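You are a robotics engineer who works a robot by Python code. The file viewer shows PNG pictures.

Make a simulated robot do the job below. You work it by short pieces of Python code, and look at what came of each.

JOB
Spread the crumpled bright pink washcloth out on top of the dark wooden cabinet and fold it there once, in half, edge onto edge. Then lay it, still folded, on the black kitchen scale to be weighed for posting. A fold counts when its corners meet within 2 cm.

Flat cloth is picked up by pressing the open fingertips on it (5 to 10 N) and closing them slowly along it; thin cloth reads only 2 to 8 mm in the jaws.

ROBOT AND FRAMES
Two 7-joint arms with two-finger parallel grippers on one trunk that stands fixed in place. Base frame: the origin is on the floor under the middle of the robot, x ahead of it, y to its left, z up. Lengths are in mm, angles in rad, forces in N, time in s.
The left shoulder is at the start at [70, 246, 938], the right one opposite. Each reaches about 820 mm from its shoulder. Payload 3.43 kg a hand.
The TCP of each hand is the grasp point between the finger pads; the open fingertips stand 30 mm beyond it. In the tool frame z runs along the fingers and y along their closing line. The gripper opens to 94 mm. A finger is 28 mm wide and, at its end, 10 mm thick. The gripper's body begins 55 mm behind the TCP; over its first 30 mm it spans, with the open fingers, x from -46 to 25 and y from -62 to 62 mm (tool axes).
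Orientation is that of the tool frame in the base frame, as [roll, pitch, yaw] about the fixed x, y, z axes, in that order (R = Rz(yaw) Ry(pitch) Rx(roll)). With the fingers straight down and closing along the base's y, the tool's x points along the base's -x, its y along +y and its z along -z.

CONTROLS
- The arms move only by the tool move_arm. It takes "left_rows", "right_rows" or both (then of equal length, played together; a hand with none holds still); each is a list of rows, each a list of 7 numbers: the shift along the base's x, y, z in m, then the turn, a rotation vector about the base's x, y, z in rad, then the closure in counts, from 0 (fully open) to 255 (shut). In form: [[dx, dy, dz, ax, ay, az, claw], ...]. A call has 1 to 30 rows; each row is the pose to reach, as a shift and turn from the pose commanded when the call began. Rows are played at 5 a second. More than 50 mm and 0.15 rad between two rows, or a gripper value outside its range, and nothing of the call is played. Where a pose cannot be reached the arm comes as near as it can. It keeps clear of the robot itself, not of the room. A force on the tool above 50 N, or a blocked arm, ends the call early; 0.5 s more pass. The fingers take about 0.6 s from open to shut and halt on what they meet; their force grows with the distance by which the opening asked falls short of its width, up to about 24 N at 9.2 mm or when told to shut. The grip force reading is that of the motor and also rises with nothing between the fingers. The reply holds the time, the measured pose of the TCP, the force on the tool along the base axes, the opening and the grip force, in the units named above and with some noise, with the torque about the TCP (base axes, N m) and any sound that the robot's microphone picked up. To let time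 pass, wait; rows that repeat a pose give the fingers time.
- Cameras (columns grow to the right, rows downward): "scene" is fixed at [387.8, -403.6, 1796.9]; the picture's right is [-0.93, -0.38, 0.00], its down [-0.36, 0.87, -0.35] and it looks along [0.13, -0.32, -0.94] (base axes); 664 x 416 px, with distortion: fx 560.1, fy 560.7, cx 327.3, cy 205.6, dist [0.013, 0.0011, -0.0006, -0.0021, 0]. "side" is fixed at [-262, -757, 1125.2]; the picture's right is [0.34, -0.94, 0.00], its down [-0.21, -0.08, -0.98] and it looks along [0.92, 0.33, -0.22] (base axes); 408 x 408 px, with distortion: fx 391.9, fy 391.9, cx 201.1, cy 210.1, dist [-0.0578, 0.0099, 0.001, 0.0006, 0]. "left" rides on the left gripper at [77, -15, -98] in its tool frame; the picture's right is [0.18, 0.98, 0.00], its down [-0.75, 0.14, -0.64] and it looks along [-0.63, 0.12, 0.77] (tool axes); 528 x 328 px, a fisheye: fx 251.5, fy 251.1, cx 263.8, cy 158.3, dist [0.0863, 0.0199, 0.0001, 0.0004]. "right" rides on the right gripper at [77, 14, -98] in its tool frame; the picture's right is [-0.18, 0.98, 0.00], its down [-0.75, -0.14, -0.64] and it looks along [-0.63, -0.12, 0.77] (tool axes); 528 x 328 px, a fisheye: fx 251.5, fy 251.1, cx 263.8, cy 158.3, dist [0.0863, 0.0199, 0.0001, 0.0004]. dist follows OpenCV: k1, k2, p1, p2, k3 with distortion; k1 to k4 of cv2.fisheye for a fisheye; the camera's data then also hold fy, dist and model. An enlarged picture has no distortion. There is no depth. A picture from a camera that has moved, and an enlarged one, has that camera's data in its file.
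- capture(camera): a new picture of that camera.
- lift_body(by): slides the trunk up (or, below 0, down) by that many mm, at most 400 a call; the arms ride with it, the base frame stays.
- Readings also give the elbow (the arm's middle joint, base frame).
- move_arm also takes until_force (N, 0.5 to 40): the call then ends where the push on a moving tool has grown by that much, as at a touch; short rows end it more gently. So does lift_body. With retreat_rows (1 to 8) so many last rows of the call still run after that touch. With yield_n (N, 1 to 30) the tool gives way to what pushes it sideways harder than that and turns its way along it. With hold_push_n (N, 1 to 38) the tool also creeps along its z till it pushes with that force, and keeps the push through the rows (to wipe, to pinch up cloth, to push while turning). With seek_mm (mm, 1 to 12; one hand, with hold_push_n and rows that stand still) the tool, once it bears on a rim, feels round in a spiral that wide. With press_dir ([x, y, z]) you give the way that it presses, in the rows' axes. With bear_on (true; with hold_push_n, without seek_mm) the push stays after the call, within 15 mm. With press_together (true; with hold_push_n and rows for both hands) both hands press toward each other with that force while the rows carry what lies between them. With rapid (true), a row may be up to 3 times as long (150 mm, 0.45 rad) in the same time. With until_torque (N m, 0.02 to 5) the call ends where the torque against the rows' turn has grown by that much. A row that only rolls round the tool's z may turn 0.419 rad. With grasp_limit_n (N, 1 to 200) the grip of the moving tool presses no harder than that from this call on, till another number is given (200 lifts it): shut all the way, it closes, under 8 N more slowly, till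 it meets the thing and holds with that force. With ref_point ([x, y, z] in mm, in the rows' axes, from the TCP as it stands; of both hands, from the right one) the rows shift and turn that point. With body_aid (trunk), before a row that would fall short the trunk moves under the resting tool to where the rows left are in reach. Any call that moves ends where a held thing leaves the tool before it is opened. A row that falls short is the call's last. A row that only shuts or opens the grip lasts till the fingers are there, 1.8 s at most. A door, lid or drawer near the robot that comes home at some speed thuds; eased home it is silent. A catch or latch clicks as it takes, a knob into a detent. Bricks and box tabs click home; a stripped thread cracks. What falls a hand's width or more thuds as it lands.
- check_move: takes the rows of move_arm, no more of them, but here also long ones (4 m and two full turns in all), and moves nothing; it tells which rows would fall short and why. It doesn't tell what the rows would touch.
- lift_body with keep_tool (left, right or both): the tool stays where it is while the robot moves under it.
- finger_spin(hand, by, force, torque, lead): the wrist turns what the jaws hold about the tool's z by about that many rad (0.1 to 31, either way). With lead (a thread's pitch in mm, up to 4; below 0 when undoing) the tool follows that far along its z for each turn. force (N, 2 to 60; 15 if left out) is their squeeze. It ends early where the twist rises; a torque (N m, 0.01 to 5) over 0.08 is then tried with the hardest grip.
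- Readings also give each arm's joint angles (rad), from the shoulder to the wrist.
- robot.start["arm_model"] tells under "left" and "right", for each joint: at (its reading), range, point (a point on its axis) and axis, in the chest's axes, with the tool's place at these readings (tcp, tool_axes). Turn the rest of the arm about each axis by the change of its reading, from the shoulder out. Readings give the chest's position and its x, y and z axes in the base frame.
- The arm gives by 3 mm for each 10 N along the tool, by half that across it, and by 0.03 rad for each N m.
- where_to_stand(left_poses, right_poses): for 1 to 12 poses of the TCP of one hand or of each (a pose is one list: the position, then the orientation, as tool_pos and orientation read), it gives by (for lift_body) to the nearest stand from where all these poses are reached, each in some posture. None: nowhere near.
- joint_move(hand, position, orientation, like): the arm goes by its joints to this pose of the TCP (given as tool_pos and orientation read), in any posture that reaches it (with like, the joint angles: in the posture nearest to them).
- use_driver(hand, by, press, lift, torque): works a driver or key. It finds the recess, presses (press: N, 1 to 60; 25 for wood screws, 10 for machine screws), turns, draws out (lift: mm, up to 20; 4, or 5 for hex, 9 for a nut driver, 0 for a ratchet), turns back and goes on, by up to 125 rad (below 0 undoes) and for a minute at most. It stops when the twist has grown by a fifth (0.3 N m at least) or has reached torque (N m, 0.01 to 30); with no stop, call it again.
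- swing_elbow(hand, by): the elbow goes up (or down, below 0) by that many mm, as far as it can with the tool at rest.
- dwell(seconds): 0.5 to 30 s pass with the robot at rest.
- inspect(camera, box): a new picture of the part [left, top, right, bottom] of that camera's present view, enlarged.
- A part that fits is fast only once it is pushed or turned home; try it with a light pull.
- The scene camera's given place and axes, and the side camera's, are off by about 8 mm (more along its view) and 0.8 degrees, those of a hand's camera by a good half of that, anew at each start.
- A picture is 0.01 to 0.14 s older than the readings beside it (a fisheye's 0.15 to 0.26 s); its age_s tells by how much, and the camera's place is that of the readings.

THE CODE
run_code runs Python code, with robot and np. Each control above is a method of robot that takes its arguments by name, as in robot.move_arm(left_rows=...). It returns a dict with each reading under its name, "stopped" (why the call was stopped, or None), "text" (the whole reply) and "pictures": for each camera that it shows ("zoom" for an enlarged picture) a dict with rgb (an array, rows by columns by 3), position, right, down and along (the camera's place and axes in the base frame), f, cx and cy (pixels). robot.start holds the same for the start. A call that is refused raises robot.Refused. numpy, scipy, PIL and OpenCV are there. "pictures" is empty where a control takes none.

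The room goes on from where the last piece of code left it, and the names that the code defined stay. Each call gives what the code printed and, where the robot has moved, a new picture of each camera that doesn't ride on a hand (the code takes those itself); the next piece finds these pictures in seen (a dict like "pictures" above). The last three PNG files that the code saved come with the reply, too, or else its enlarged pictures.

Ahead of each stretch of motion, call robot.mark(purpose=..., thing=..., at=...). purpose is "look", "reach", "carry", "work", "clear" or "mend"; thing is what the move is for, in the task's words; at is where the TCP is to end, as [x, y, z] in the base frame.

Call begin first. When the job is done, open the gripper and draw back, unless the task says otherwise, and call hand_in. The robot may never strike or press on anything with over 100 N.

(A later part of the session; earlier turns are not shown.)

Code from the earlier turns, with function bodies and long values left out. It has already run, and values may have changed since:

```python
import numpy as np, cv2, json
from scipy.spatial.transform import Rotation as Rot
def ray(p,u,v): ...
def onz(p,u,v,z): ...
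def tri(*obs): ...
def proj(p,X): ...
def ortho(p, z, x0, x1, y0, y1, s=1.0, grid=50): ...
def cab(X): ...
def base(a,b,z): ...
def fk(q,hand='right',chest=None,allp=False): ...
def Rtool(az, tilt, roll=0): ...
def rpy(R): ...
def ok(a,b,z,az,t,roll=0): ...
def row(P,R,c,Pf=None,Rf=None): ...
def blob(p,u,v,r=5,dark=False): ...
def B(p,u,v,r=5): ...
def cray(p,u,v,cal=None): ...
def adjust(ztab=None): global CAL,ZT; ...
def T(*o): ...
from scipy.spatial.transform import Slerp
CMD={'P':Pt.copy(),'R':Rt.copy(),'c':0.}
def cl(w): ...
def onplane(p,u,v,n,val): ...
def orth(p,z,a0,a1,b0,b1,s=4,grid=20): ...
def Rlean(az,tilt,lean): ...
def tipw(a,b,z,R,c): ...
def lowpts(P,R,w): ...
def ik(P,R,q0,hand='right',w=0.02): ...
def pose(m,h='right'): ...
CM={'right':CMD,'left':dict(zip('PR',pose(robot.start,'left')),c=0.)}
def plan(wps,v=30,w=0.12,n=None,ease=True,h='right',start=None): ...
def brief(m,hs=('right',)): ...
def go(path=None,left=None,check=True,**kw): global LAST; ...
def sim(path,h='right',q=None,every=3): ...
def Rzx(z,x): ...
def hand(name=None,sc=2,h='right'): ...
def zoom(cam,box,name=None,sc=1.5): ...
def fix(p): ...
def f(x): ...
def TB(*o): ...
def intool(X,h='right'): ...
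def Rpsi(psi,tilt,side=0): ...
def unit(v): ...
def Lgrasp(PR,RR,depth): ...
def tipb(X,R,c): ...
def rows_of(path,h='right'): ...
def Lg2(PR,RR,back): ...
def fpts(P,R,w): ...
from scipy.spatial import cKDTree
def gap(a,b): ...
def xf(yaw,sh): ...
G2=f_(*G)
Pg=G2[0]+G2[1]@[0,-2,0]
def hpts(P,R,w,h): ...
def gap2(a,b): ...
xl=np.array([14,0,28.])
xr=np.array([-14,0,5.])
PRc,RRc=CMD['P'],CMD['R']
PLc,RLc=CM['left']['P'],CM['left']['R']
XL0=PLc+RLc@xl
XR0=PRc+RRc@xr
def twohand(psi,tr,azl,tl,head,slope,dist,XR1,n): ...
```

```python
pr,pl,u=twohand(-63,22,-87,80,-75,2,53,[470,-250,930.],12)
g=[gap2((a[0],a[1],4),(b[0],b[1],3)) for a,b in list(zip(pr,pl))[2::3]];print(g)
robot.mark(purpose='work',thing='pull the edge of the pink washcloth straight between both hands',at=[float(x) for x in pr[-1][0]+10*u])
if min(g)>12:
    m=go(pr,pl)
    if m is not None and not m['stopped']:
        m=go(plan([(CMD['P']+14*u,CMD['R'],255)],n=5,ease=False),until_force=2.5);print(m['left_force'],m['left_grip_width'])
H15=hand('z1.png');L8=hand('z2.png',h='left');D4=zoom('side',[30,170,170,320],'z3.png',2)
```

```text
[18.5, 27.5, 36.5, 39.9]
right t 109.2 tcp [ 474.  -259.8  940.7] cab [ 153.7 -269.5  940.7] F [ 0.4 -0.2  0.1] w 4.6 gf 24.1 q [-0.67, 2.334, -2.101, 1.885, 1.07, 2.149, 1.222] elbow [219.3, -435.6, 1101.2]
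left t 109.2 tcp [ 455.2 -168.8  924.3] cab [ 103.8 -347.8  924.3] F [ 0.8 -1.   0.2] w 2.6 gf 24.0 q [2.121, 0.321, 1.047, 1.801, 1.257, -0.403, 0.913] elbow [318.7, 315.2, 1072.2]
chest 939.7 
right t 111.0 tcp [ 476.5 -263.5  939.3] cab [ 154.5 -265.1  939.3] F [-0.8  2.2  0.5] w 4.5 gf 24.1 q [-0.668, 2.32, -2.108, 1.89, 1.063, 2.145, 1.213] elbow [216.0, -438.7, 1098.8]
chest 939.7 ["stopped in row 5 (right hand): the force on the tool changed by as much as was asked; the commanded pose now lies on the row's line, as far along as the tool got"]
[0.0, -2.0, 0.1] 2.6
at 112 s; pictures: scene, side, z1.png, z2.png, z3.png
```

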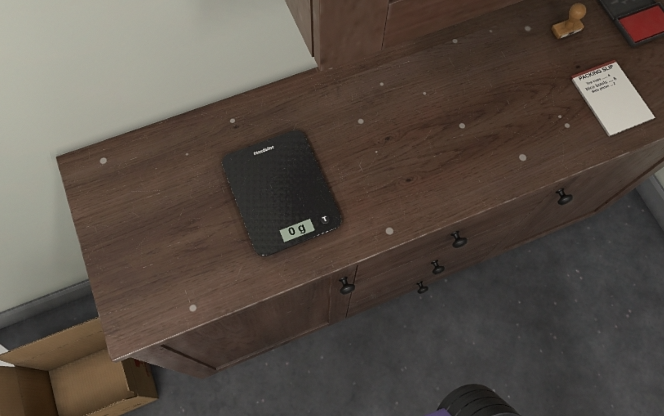

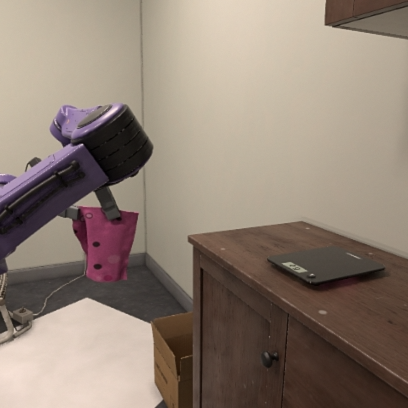

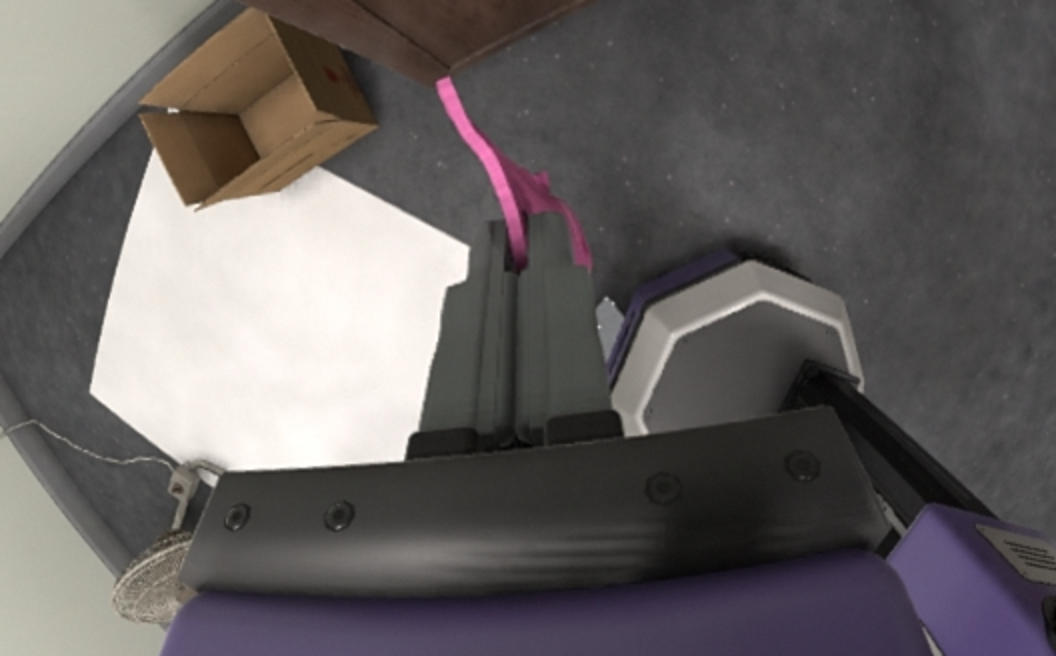

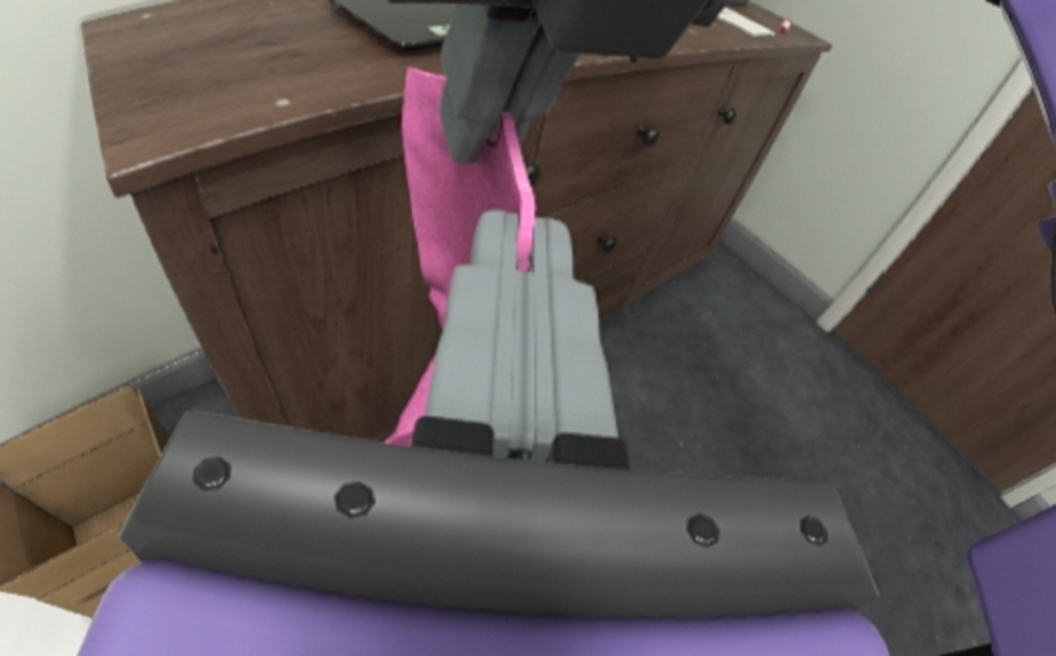

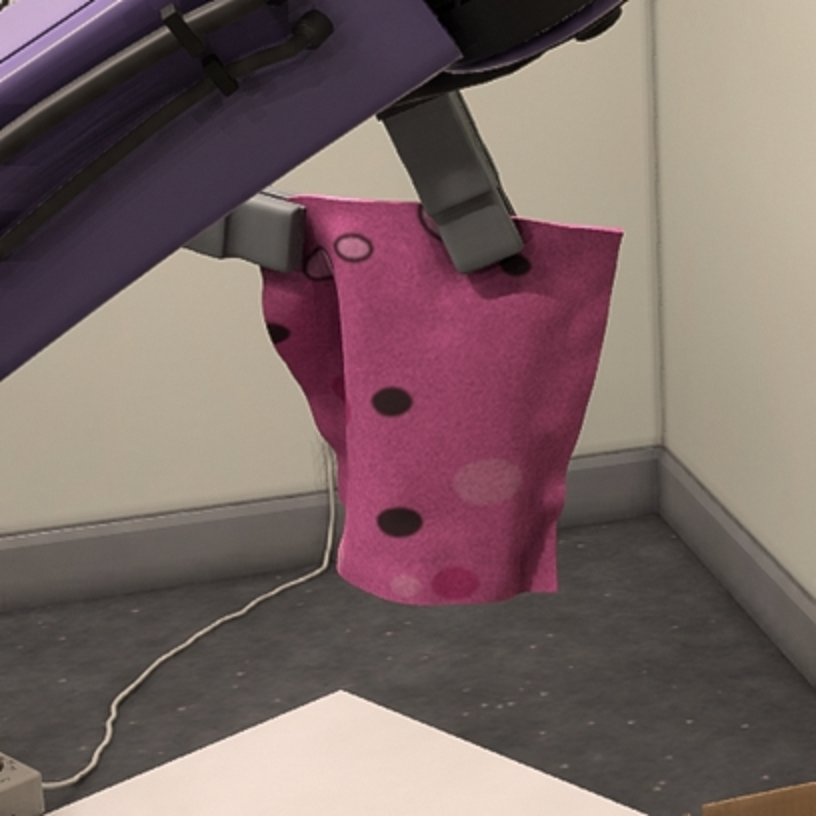

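```python
PLc,RLc=CM['left']['P'],CM['left']['R'];XR=CMD['P']+CMD['R']@xr
R1=Rpsi(-58,36)
pl=[(PLc+4*u,RLc,255),(PLc+4*u,RLc,cl(14)),(PLc,RLc,cl(26))]
pl+=plan([(PLc-RLc[:,2]*45+[0,0,-8],RLc,cl(36)),(PLc-RLc[:,2]*75+[10,0,-70],Rpsi(-92,85),cl(40))],n=8,h='left',start=pl[-1])
pr=[(CMD['P'],CMD['R'],255),(CMD['P'],CMD['R'],255)]+plan([(XR-R1@xr,R1,255)],n=6)
print([gap2((a[0],a[1],4),(b[0],b[1],30)) for a,b in zip(pr,pl)])
robot.mark(purpose='clear',thing='corner of the pink washcloth, left hand',at=[float(x) for x in pl[-1][0]])
m=go(pr,pl)
H15=hand('z1.png');L8=hand('z2.png',h='left');D4=zoom('side',[30,170,170,320],'z3.png',2)
```

```text
[38.4, 38.4, 36.8, 36.8, 36.8, 37.9, 40.3, 49.1]
right t 115.5 tcp [ 474.3 -262.2  942. ] cab [ 155.1 -267.5  942. ] F [ 0.2 -0.7 -0.4] w 4.5 gf 24.2 q [-0.621, 2.377, -2.149, 2.0, 0.883, 2.166, 1.223] elbow [214.1, -427.4, 1115.9]
left t 115.5 tcp [460.2 -95.2 866.7] cab [  48.9 -397.2  866.7] F [ 0.1 -1.1 -0.2] w 39.7 gf 0.0 q [1.995, 0.489, 0.929, 1.838, 1.147, -0.689, 0.932] elbow [320.6, 359.6, 1033.8]
chest 939.5
at 117 s; pictures: scene, side, z1.png, z2.png, z3.png
```

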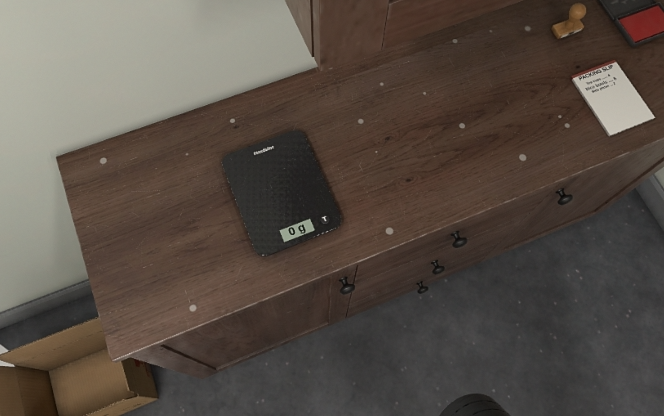

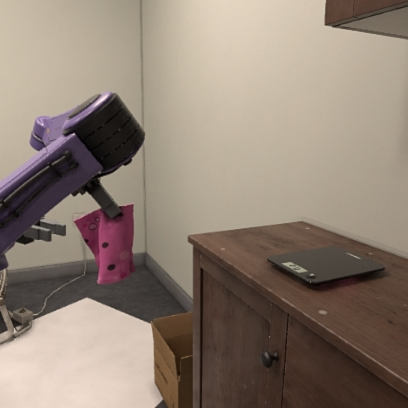

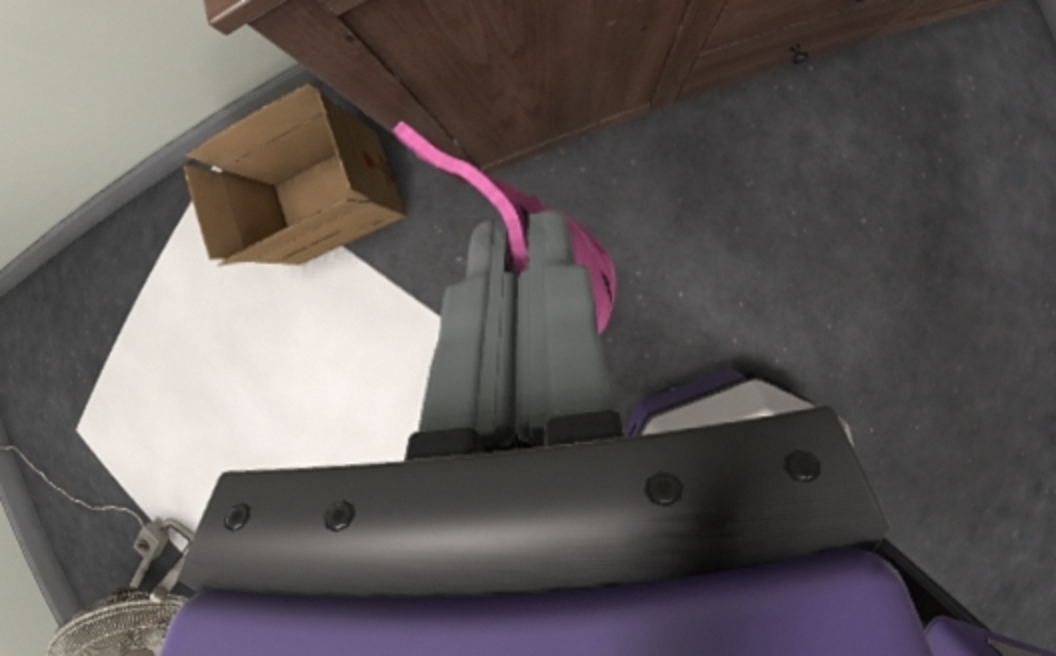

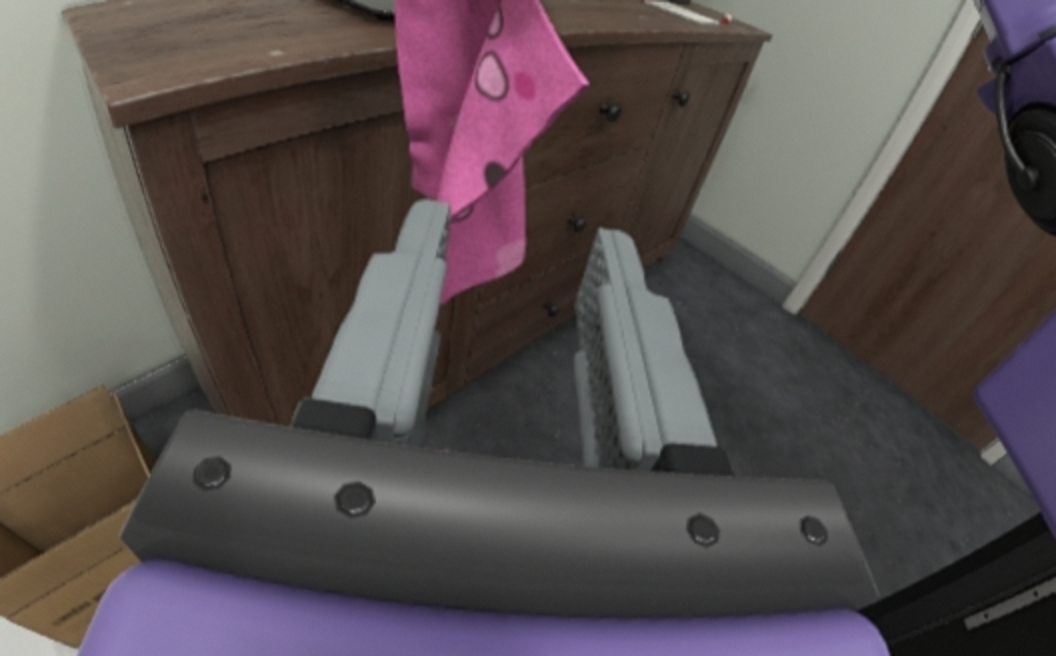

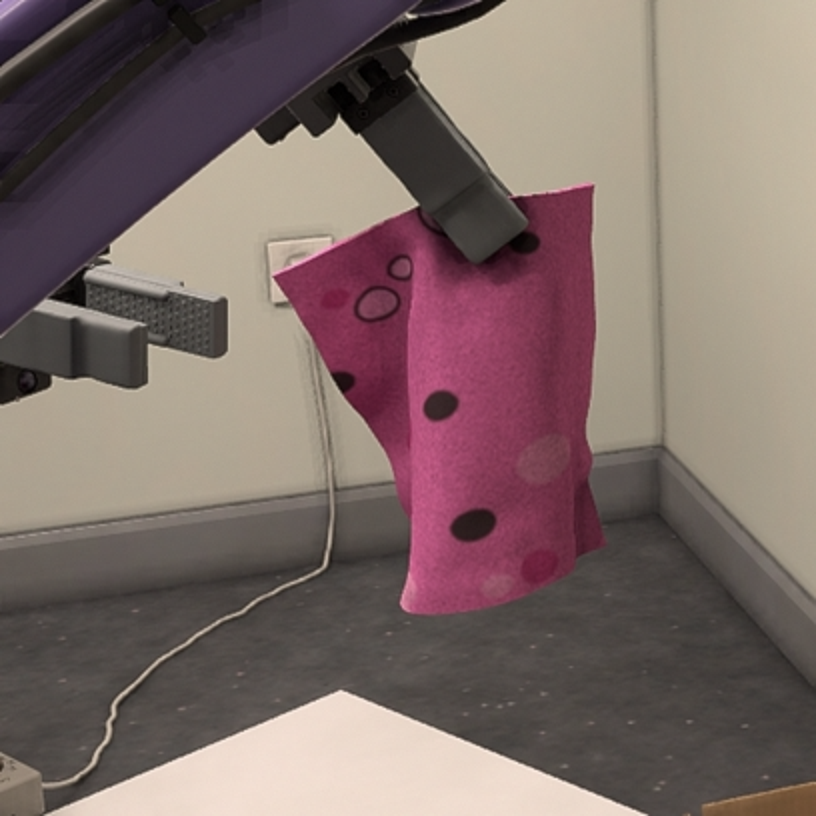

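```python
LZ=zoom('left',[180,0,310,165],'z1.png',2)
K={}
for n,o in dict(FL=[(L8,588/2,85/2),(D4,274/2,274/2)],dark=[(L8,494/2,174/2),(D4,342/2,382/2)],fold=[(L8,510/2,255/2),(D4,408/2,592/2)],BR=[(L8,412/2,188/2),(D4,606/2,545/2)],FR=[(H15,398/2,126/2),(D4,594/2,184/2)],ring=[(L8,492/2,76/2),(D4,378/2,303/2)]).items():
    K[n],e=TB(*o);print(n,K[n],e)
o,d=ray(fix(L8),445/2,298/2)
for L in range(200,300,10): X=o+d*L;print(L,X.round(),round(np.linalg.norm(X-K['fold'])),round(np.linalg.norm(X-K['dark'])),round(np.linalg.norm(X-K['ring'])),(proj(fix(D4),X)[0]*2).round())
```

```text
FL [ 443.5 -189.2  899.9] [3.6, 3.6]
dark [ 468.8 -202.6  848.6] [1.4, 1.4]
fold [ 447.9 -248.6  768.3] [1.7, 1.7]
BR [ 516.4 -304.8  771.4] [0.4, 0.4]
FR [ 530.8 -296.   933.1] [0.2, 0.2]
ring [ 475.4 -219.4  884.5] [0.9, 0.9]
200 [ 481. -158.  814.] 107 57 93 [279. 439.]
210 [ 481. -165.  807.] 98 57 94 [293. 455.]
220 [ 482. -173.  801.] 89 58 96 [308. 471.]
230 [ 482. -180.  794.] 81 61 99 [323. 488.]
240 [ 482. -187.  787.] 73 65 103 [338. 504.]
250 [ 483. -194.  780.] 65 71 108 [352. 520.]
260 [ 483. -202.  773.] 59 77 113 [367. 536.]
270 [ 483. -209.  766.] 53 84 119 [382. 553.]
280 [ 483. -216.  759.] 49 92 126 [397. 569.]
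290 [ 484. -223.  752.] 47 100 132 [412. 585.]
at 120 s; pictures: z1.png
```

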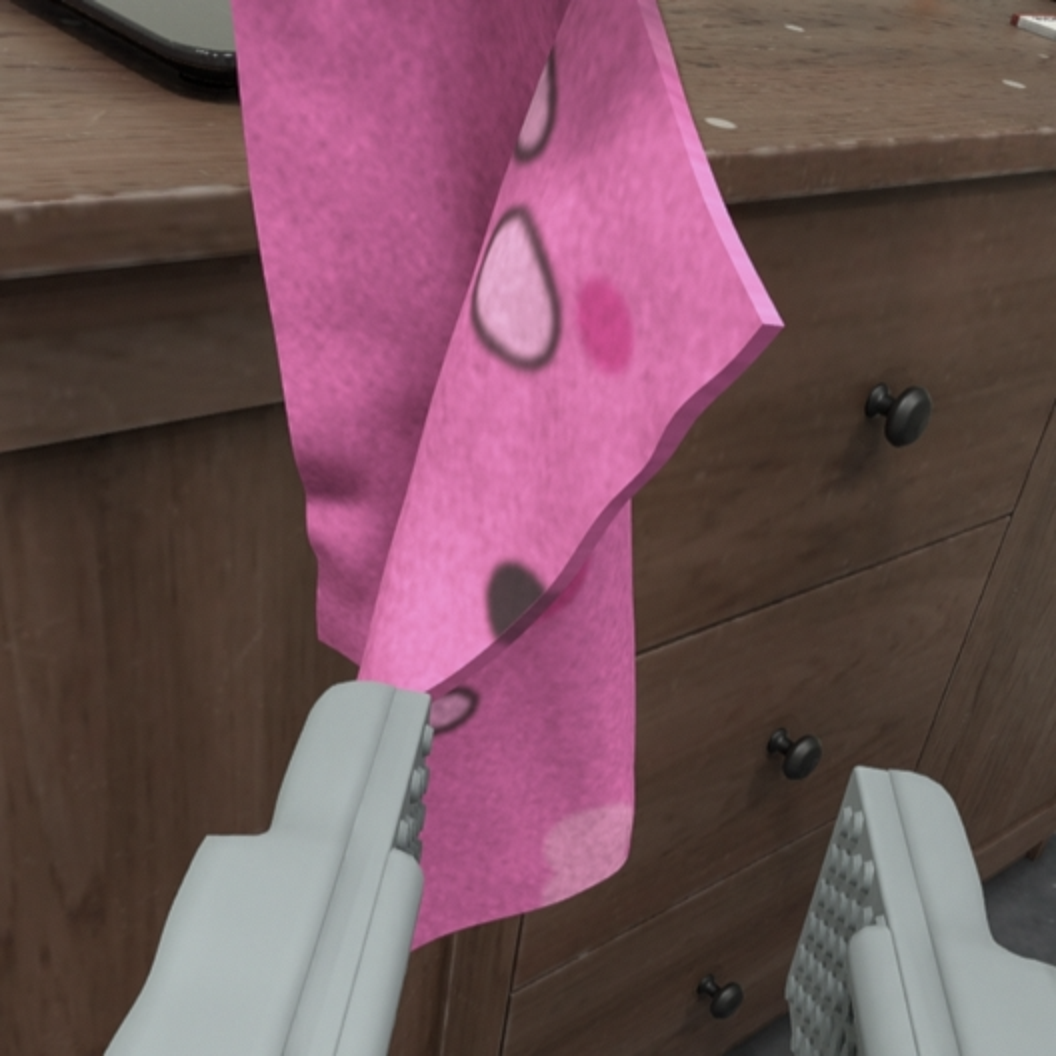

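```python
D5=zoom('side',[68,200,140,288],'z1.png',2.3);LZ=zoom('left',[180,0,310,165])
# automatic picks
def darkc(p,u,v,r):
    g=p['rgb'].astype(float)[...,0];u=int(u);v=int(v);w=g[v-r:v+r+1,u-r:u+r+1];k=w<(w.min()+np.median(w))/2;yy,xx=np.mgrid[v-r:v+r+1,u-r:u+r+1];return xx[k].mean(),yy[k].mean()
for n,X in K.items(): print(n,(proj(fix(D5),X)[0]*2.3).round(),(proj(fix(LZ),X)[0]*2).round())
```

```text
FL [146. 233.] [822. 294.]
dark [285. 437.] [551. 598.]
fold [426. 840.] [607. 850.]
BR [811. 752.] [318. 645.]
FR [785.  42.] [ 230. -318.]
ring [358. 280.] [544. 291.]
at 120 s; pictures: z1.png
```

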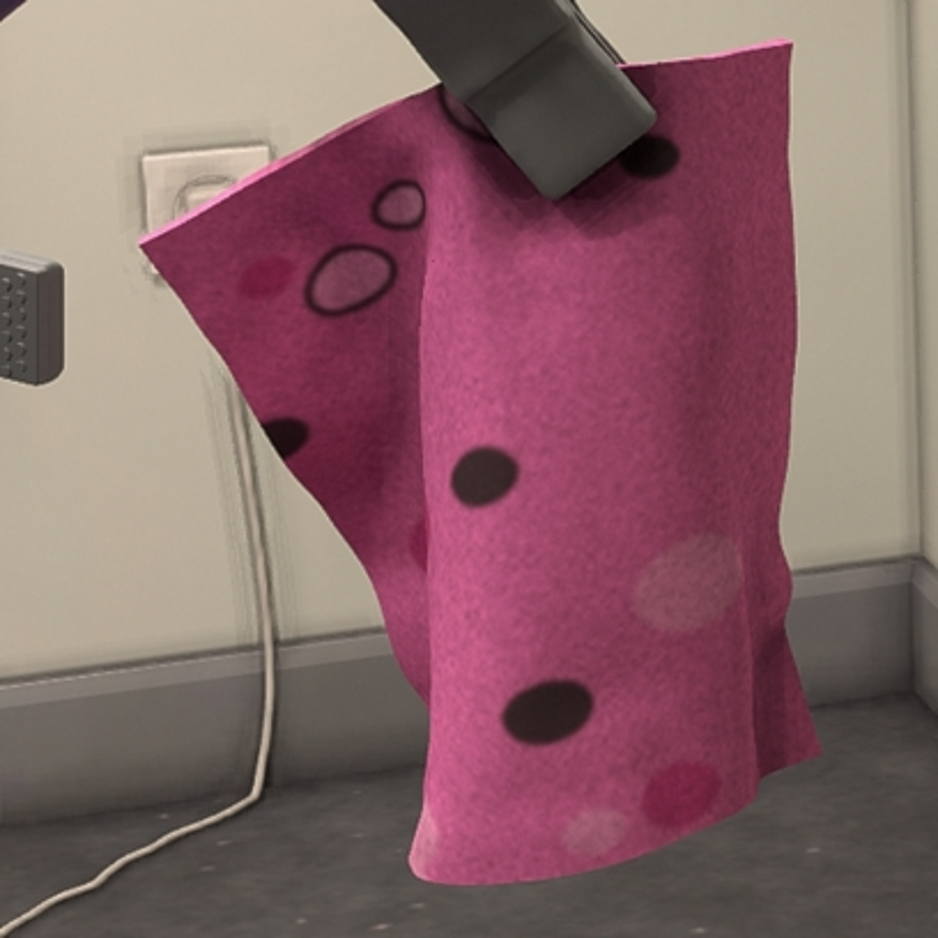

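```python
for n,o in dict(FL=[(LZ,772/2,325/2),(D5,141/2.3,245/2.3)],dark=[(LZ,520/2,600/2),(D5,287/2.3,438/2.3)],ring=[(LZ,517/2,287/2),(D5,351/2.3,280/2.3)],pink=[(LZ,606/2,327/2),(D5,266/2.3,276/2.3)],edge=[(LZ,530/2,622/2),(D5,275/2.3,440/2.3)],edge2=[(LZ,430/2,692/2),(D5,345/2.3,540/2.3)]).items():
    K[n],e=TB(*o);print(n,K[n],e,round(np.linalg.norm(K[n]-K['FL'])))
et=unit(K['edge']-K['FL']);v=K['ring']-K['FL'];es=unit(v-et*(v@et));print(et.round(2),es.round(2),'ring s,t',round(v@es),round(v@et))
TLg=K['FL']+52*et+18*es;RLg=Rzx(es,-et)
GL=tipb(TLg,RLg,cl(22));AL=(GL[0]-RLg[:,2]*40,RLg,cl(30))
esR=np.array([.866,0,.5]);nR=np.array([-.5,0,.866])
def Lflat(P,R,s=18,t=52,slack=3):
    return tipb(P+R@(xr+(s+slack-87)*esR+t*nR),Rzx(R@esR,-R@nR),255)
pl=plan([AL],v=20,w=0.09,h='left');print(len(pl),AL[0].round(),GL[0].round())
XR=CMD['P']+CMD['R']@xr
R2=Rpsi(-75,-40);P2=XR+[0,0,-20]-R2@xr
seqR=[(CMD['P'],CMD['R'],255)]*2+[(XR-Rpsi(-66,0)@xr,Rpsi(-66,0),255),(P2,R2,255)]
seqL=[AL,GL]+[Lflat(a[0],a[1]) for a in seqR[2:]]
print([gap2((a[0],a[1],4),(b[0],b[1],20)) for a,b in zip(seqR,seqL)],robot.check_move(right_rows=rows_of(seqR),left_rows=rows_of(seqL,'left'))['text'])
print('flat now',Lflat(CMD['P'],CMD['R'])[0].round(),Lflat(CMD['P'],CMD['R'])[1].round(2).T,RLg.round(2).T)
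```

```text
FL [ 448.6 -184.3  896.3] [0.9, 0.9] 0
dark [ 472.7 -200.8  847.6] [0.9, 0.9] 57
ring [ 478.4 -216.   884.4] [1.1, 1.1] 45
pink [ 466.7 -202.3  886.5] [0.8, 0.8] 27
edge [ 471.4 -198.   846.6] [0.2, 0.2] 56
edge2 [ 483.6 -208.4  823. ] [3.0, 3.0] 85
[ 0.4  -0.24 -0.88] [ 0.52 -0.73  0.44] ring s,t 33 30
11 [ 442. -159.  827.] [ 463. -188.  845.]
[104.6, 66.6, 74.5, 74.5] every row is in reach
flat now [ 424. -177.  868.] [[-0.06  0.09  0.99]
 [-0.85 -0.53  0.  ]
 [ 0.53 -0.84  0.1 ]] [[-0.4   0.24  0.88]
 [-0.75 -0.64 -0.17]
 [ 0.52 -0.73  0.44]]
at 120 s; pictures: scene, side
```

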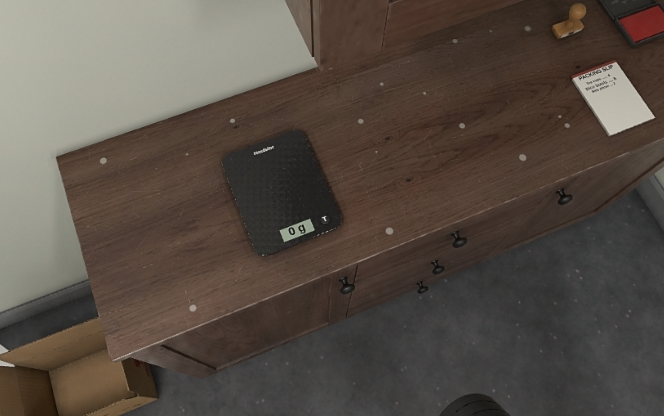

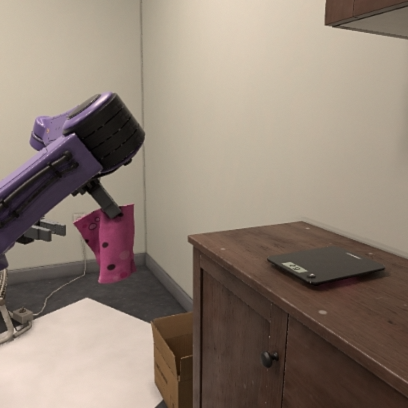

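```python
TLg=K['FL']+54*et+18*es;GL=tipb(TLg,RLg,cl(22));AL=(GL[0]-RLg[:,2]*42,RLg,cl(28))
pl=plan([AL,GL],v=16,w=0.085,h='left')+[(GL[0],RLg,255)]*2
robot.mark(purpose='reach',thing='left edge of the pink washcloth',at=[float(x) for x in GL[0]])
m=go(None,pl)
L9=hand('z1.png',h='left');D4=zoom('side',[40,180,160,300],'z2.png',2)
```

```text
right t 123.7 tcp [ 474.3 -262.1  942. ] cab [ 155.1 -267.6  942. ] F [ 0.6 -0.1  0. ] w 4.5 gf 24.2 q [-0.618, 2.379, -2.149, 1.997, 0.885, 2.169, 1.218] elbow [216.0, -426.7, 1112.2]
left t 123.7 tcp [ 465.4 -190.4  844. ] cab [ 111.5 -325.2  844. ] F [0.5 0.3 0.1] w 2.3 gf 24.2 q [1.138, 0.23, 1.471, 1.73, 2.145, -0.965, -0.806] elbow [329.6, 286.1, 814.2]
chest 937.6
at 124 s; pictures: scene, side, z1.png, z2.png
```

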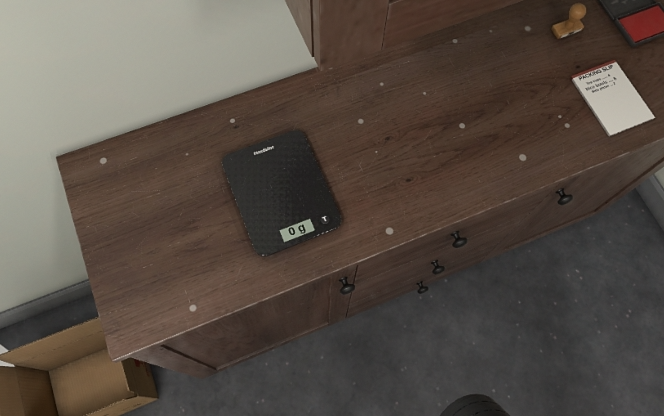

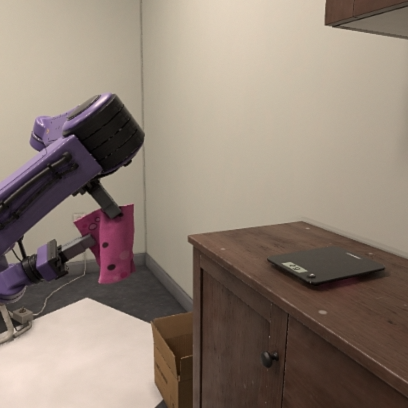

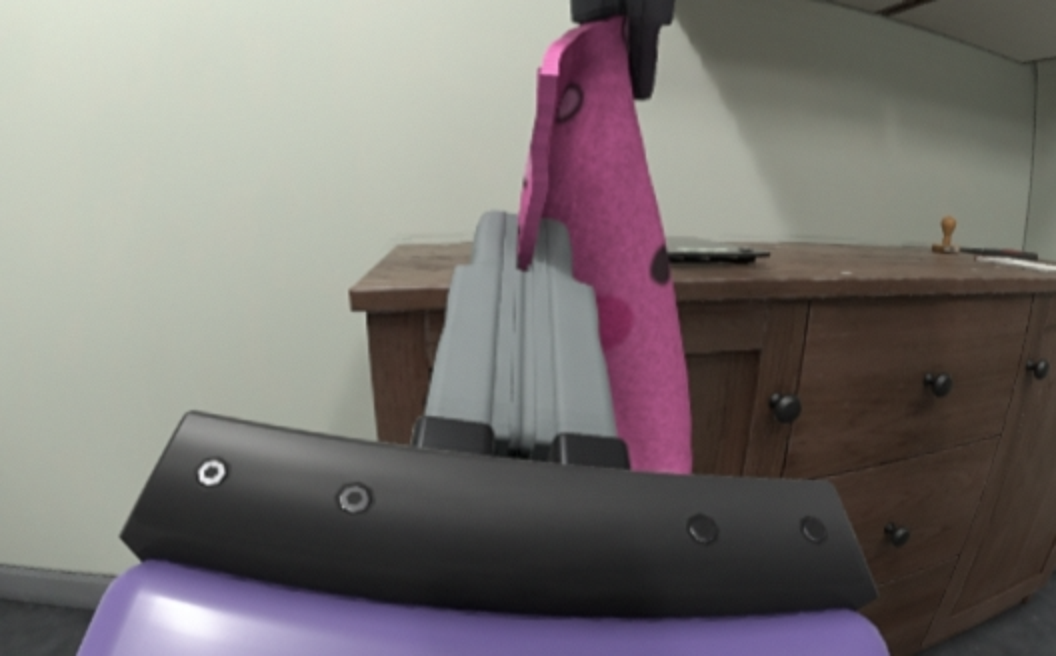

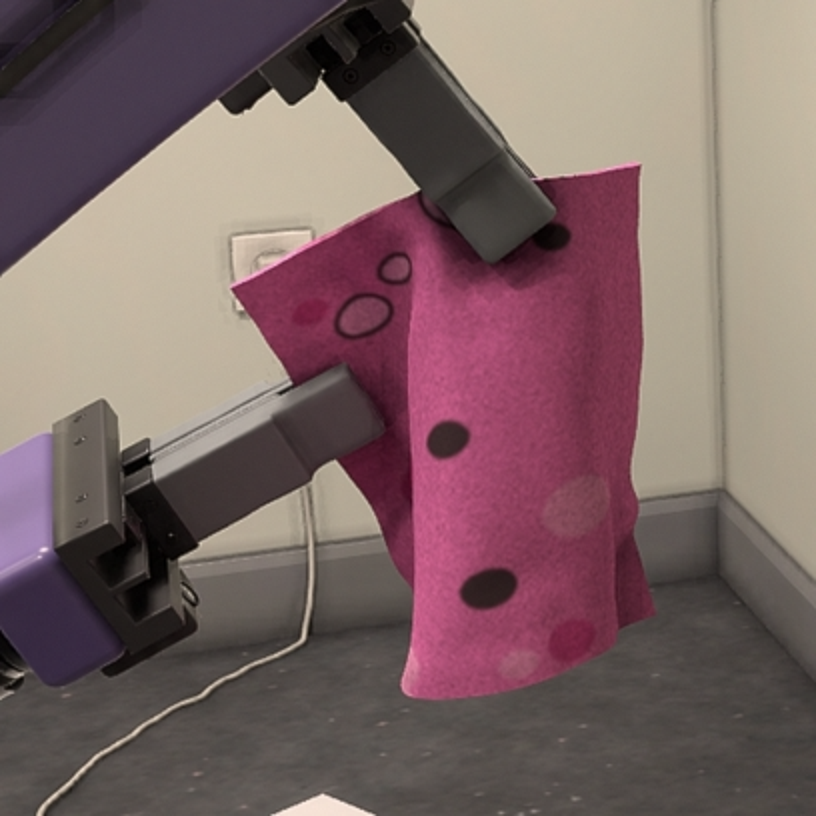

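```python
PRc,RRc=CMD['P'].copy(),CMD['R'].copy();PLc,RLc=CM['left']['P'].copy(),CM['left']['R'].copy()
rel0=(RRc.T@(PLc+30*RLc[:,2]-PRc),RRc.T@RLc);f1=Lflat(np.zeros(3),np.eye(3),18,54,3);rel1=(f1[0]+30*f1[1][:,2],f1[1])
slr=Slerp([0,1],Rot.from_matrix([rel0[1],rel1[1]]));XR=PRc+RRc@xr
def swing(psi0,t0,psi1,t1,X0,X1,n,blend=True):
    pr=[];pl=[]
    for i in range(1,n+1):
        s=i/n;s=0.7*s+0.3*(0.5-0.5*np.cos(np.pi*s));k=min(1,s*2.2) if blend else 1
        R=Rpsi(psi0+(psi1-psi0)*s,t0+(t1-t0)*s);P=X0+(X1-X0)*s-R@xr
        pr.append((P,R,255));pl.append(tipb(P+R@(rel0[0]+(rel1[0]-rel0[0])*k),R@slr(k).as_matrix(),255))
    return pr,pl
X1=XR+np.array([0,0,-60.])
pr,pl=swing(-58,36,-72,-38,XR,X1,18)
print([gap2((a[0],a[1],4),(b[0],b[1],3)) for a,b in list(zip(pr,pl))[::3]])
robot.mark(purpose='work',thing='let the pleat of the pink washcloth hang out',at=[float(x) for x in pr[-1][0]])
m=go(pr,pl)
L9=hand('z1.png',h='left');H16=hand('z3.png');D4=zoom('side',[30,180,170,320],'z2.png',2)
```

```text
[68.0, 71.7, 76.0, 76.5, 76.5, 76.5]
right t 130.6 tcp [ 475.3 -267.9  866.5] cab [ 158.4 -262.8  866.5] F [-0.2  0.7  0.6] w 4.5 gf 24.1 q [-0.986, 2.007, -2.077, 1.663, 1.894, 1.792, 1.134] elbow [199.4, -499.8, 1008.0]
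left t 130.6 tcp [ 446.2 -171.   939.9] cab [ 111.7 -352.5  939.9] F [-0.2 -0.1 -1.5] w 2.3 gf 23.9 q [1.58, -0.099, 2.091, 1.365, 0.684, 2.091, -0.548] elbow [354.5, 192.2, 956.3]
chest 939.2
at 131 s; pictures: scene, side, z1.png, z3.png, z2.png
```

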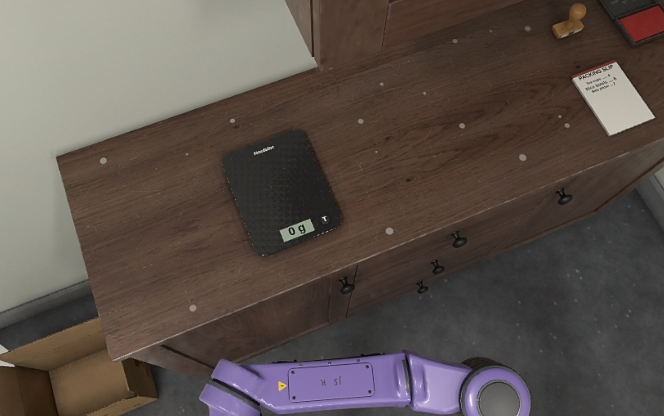

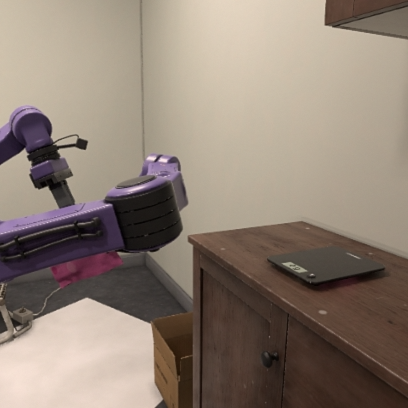

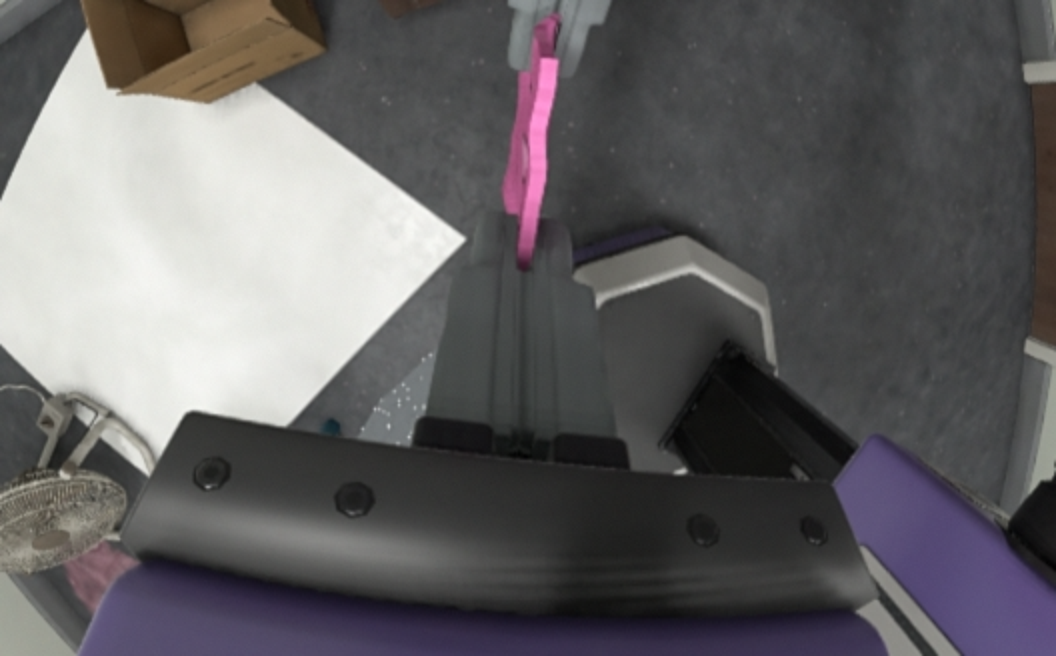

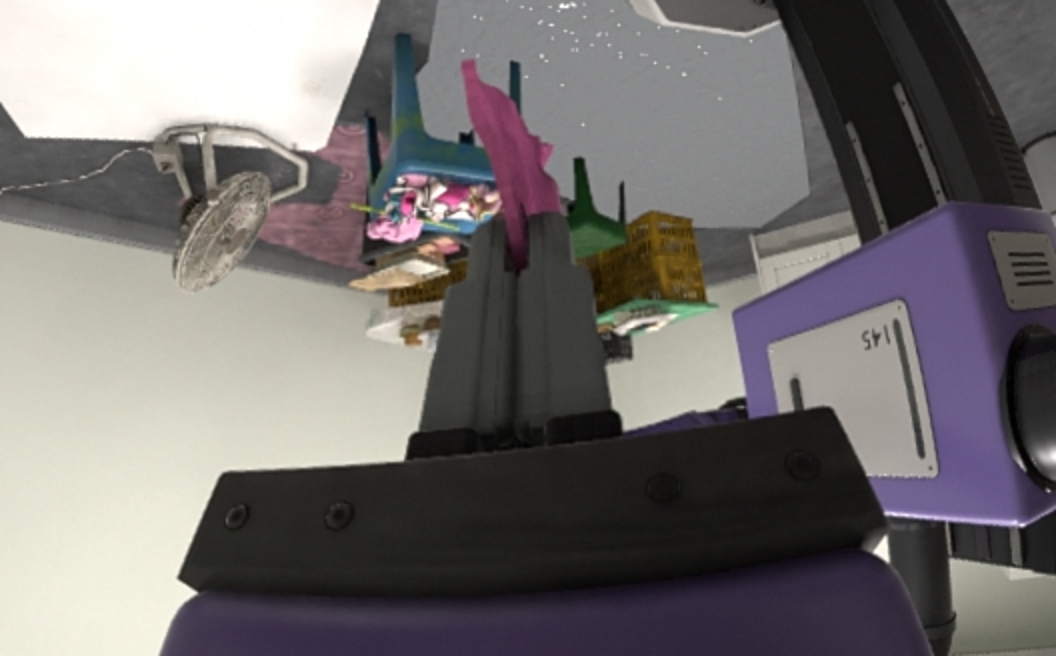

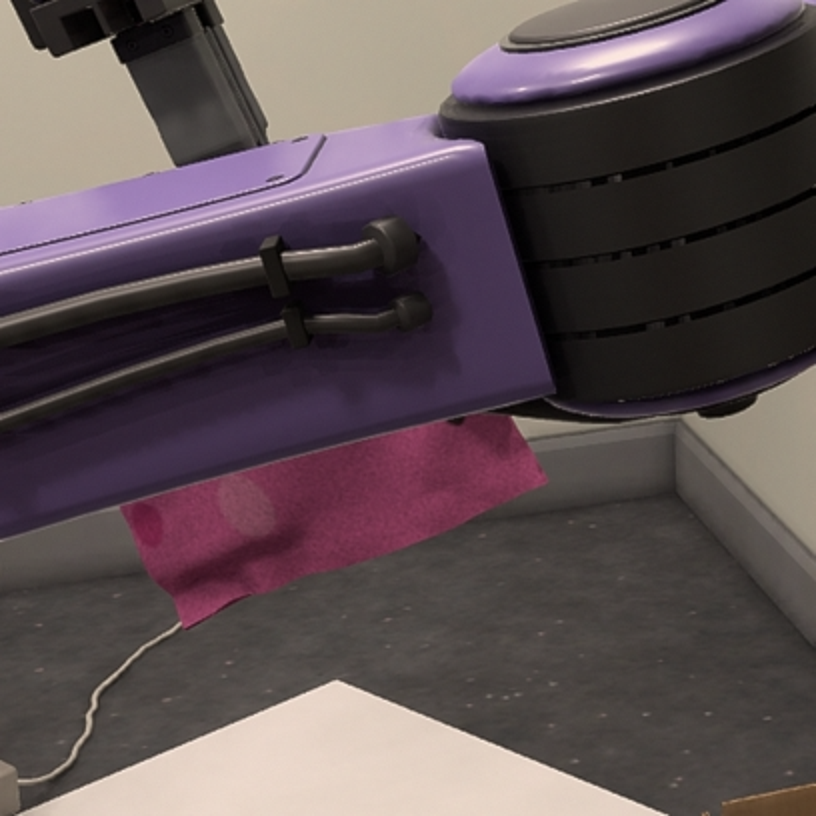

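```python
PRc,RRc=CMD['P'].copy(),CMD['R'].copy()
Pn=PRc+RRc@(-20*esR+1*nR)
robot.mark(purpose='reach',thing='middle of the edge of the pink washcloth',at=[float(x) for x in Pn])
m=go([(PRc,RRc,cl(13)),(PRc+(Pn-PRc)*.15,RRc,cl(14)),(PRc+(Pn-PRc)*.6,RRc,cl(14)),(Pn,RRc,cl(14)),(Pn,RRc,cl(13))])
L9=hand('z1.png',h='left');H16=hand('z3.png');D4=zoom('side',[30,180,170,320],'z2.png',2)
```

```text
right t 133.0 tcp [ 473.1 -261.3  883.6] cab [ 155.4 -269.   883.6] F [ 0.5 -0.4 -0.6] w 13.4 gf 0.1 q [-0.962, 2.019, -2.058, 1.669, 1.901, 1.813, 1.162] elbow [199.4, -497.0, 1011.6]
chest 939.2
at 133 s; pictures: scene, side, z1.png, z3.png, z2.png
```

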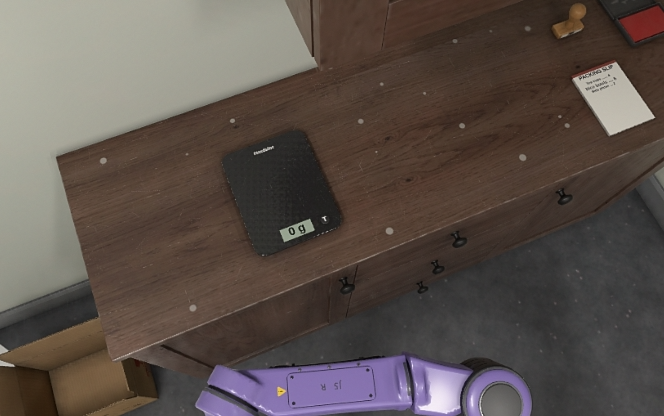

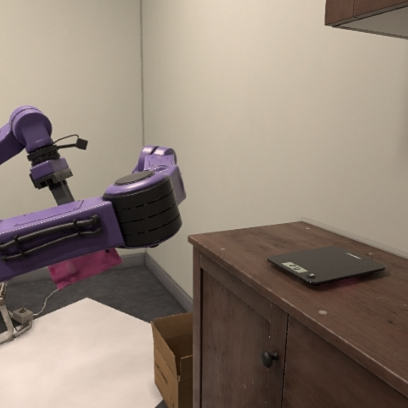

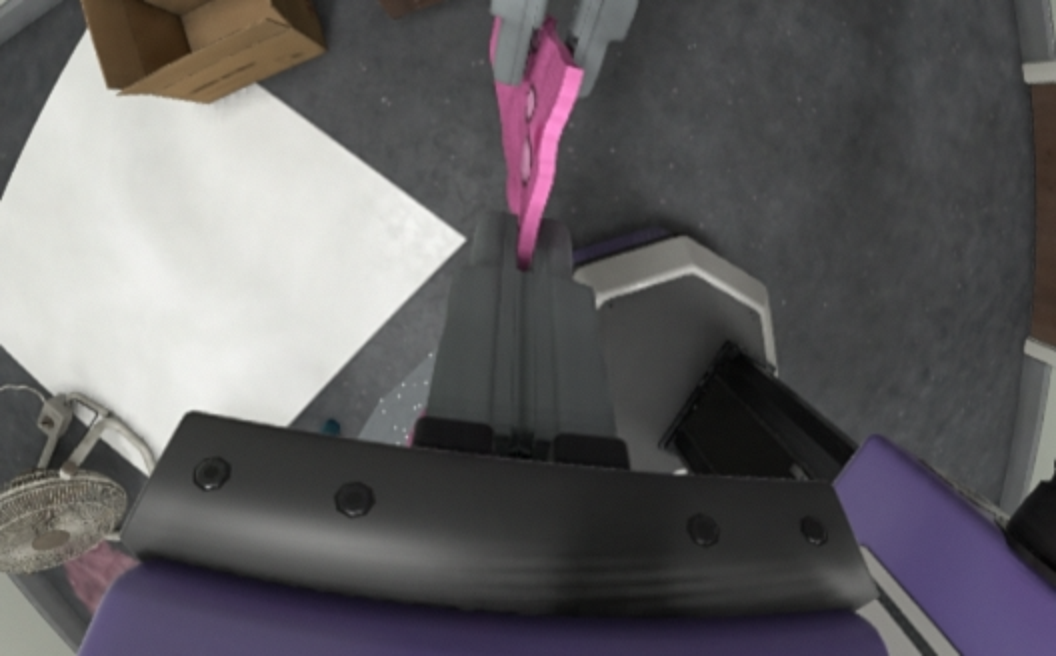

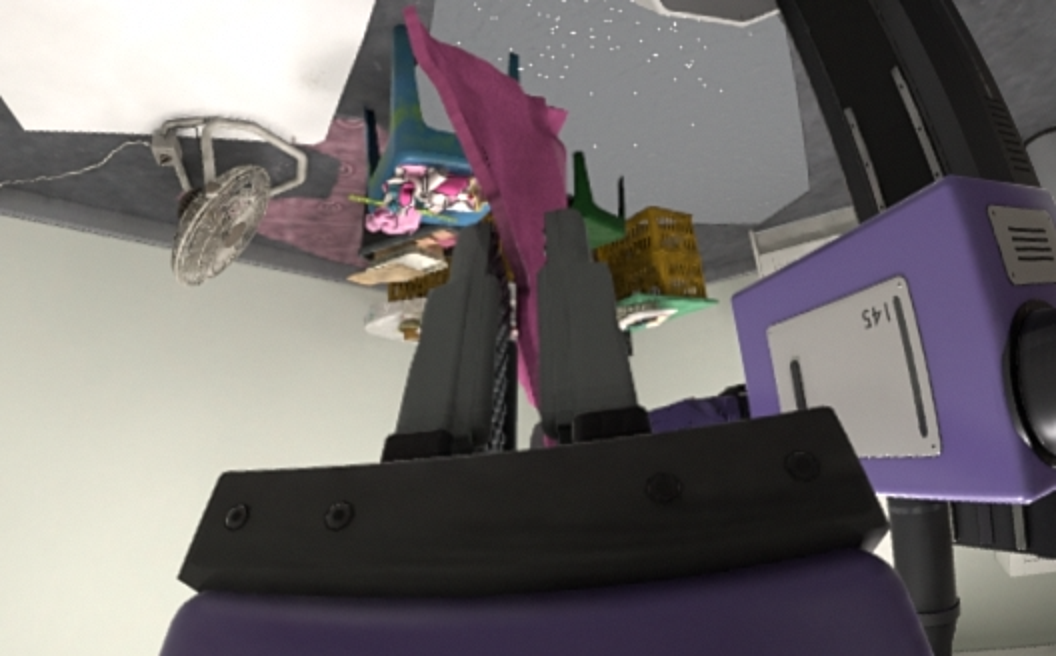

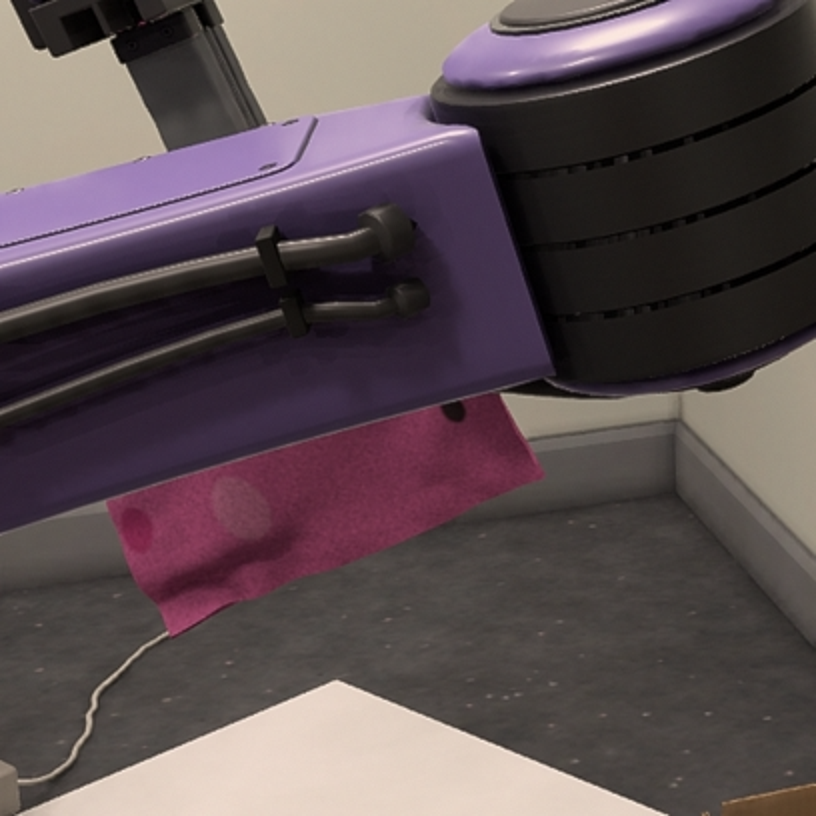

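```python
PRc,RRc=CMD['P'].copy(),CMD['R'].copy();PLc,RLc=CM['left']['P'].copy(),CM['left']['R'].copy()
rel0=rel1=(RRc.T@(PLc+30*RLc[:,2]-PRc),RRc.T@RLc);slr=Slerp([0,1],Rot.from_matrix([rel0[1],rel1[1]]));XR=PRc+RRc@xr
pr,pl=swing(-72,-38,-62,29,XR,XR+np.array([0,-15,75.]),16,False)
pr=[(PRc,RRc,255)]*2+pr;pl=[(PLc,RLc,255)]*2+pl
robot.mark(purpose='carry',thing='pink washcloth, opened flat',at=[float(x) for x in pr[-1][0]])
m=go(pr,pl)
L9=hand('z1.png',h='left');H16=hand('z3.png');D4=zoom('side',[40,160,170,300],'z2.png',2)
```

```text
right t 137.6 tcp [ 473.3 -270.9  974.5] cab [ 161.9 -262.   974.5] F [ 0.7 -0.5 -0.3] w 2.5 gf 24.1 q [-0.565, 2.372, -2.15, 1.88, 0.998, 2.218, 1.131] elbow [206.7, -427.4, 1120.8]
left t 137.6 tcp [ 432.1 -191.9  911.6] cab [ 136.4 -347.4  911.6] F [-0.1  0.9 -0.3] w 2.3 gf 23.9 q [0.571, 0.002, 2.255, 2.033, 0.134, 0.906, -0.066] elbow [240.4, 223.5, 706.5]
chest 939.6
at 139 s; pictures: scene, side, z1.png, z3.png, z2.png
```

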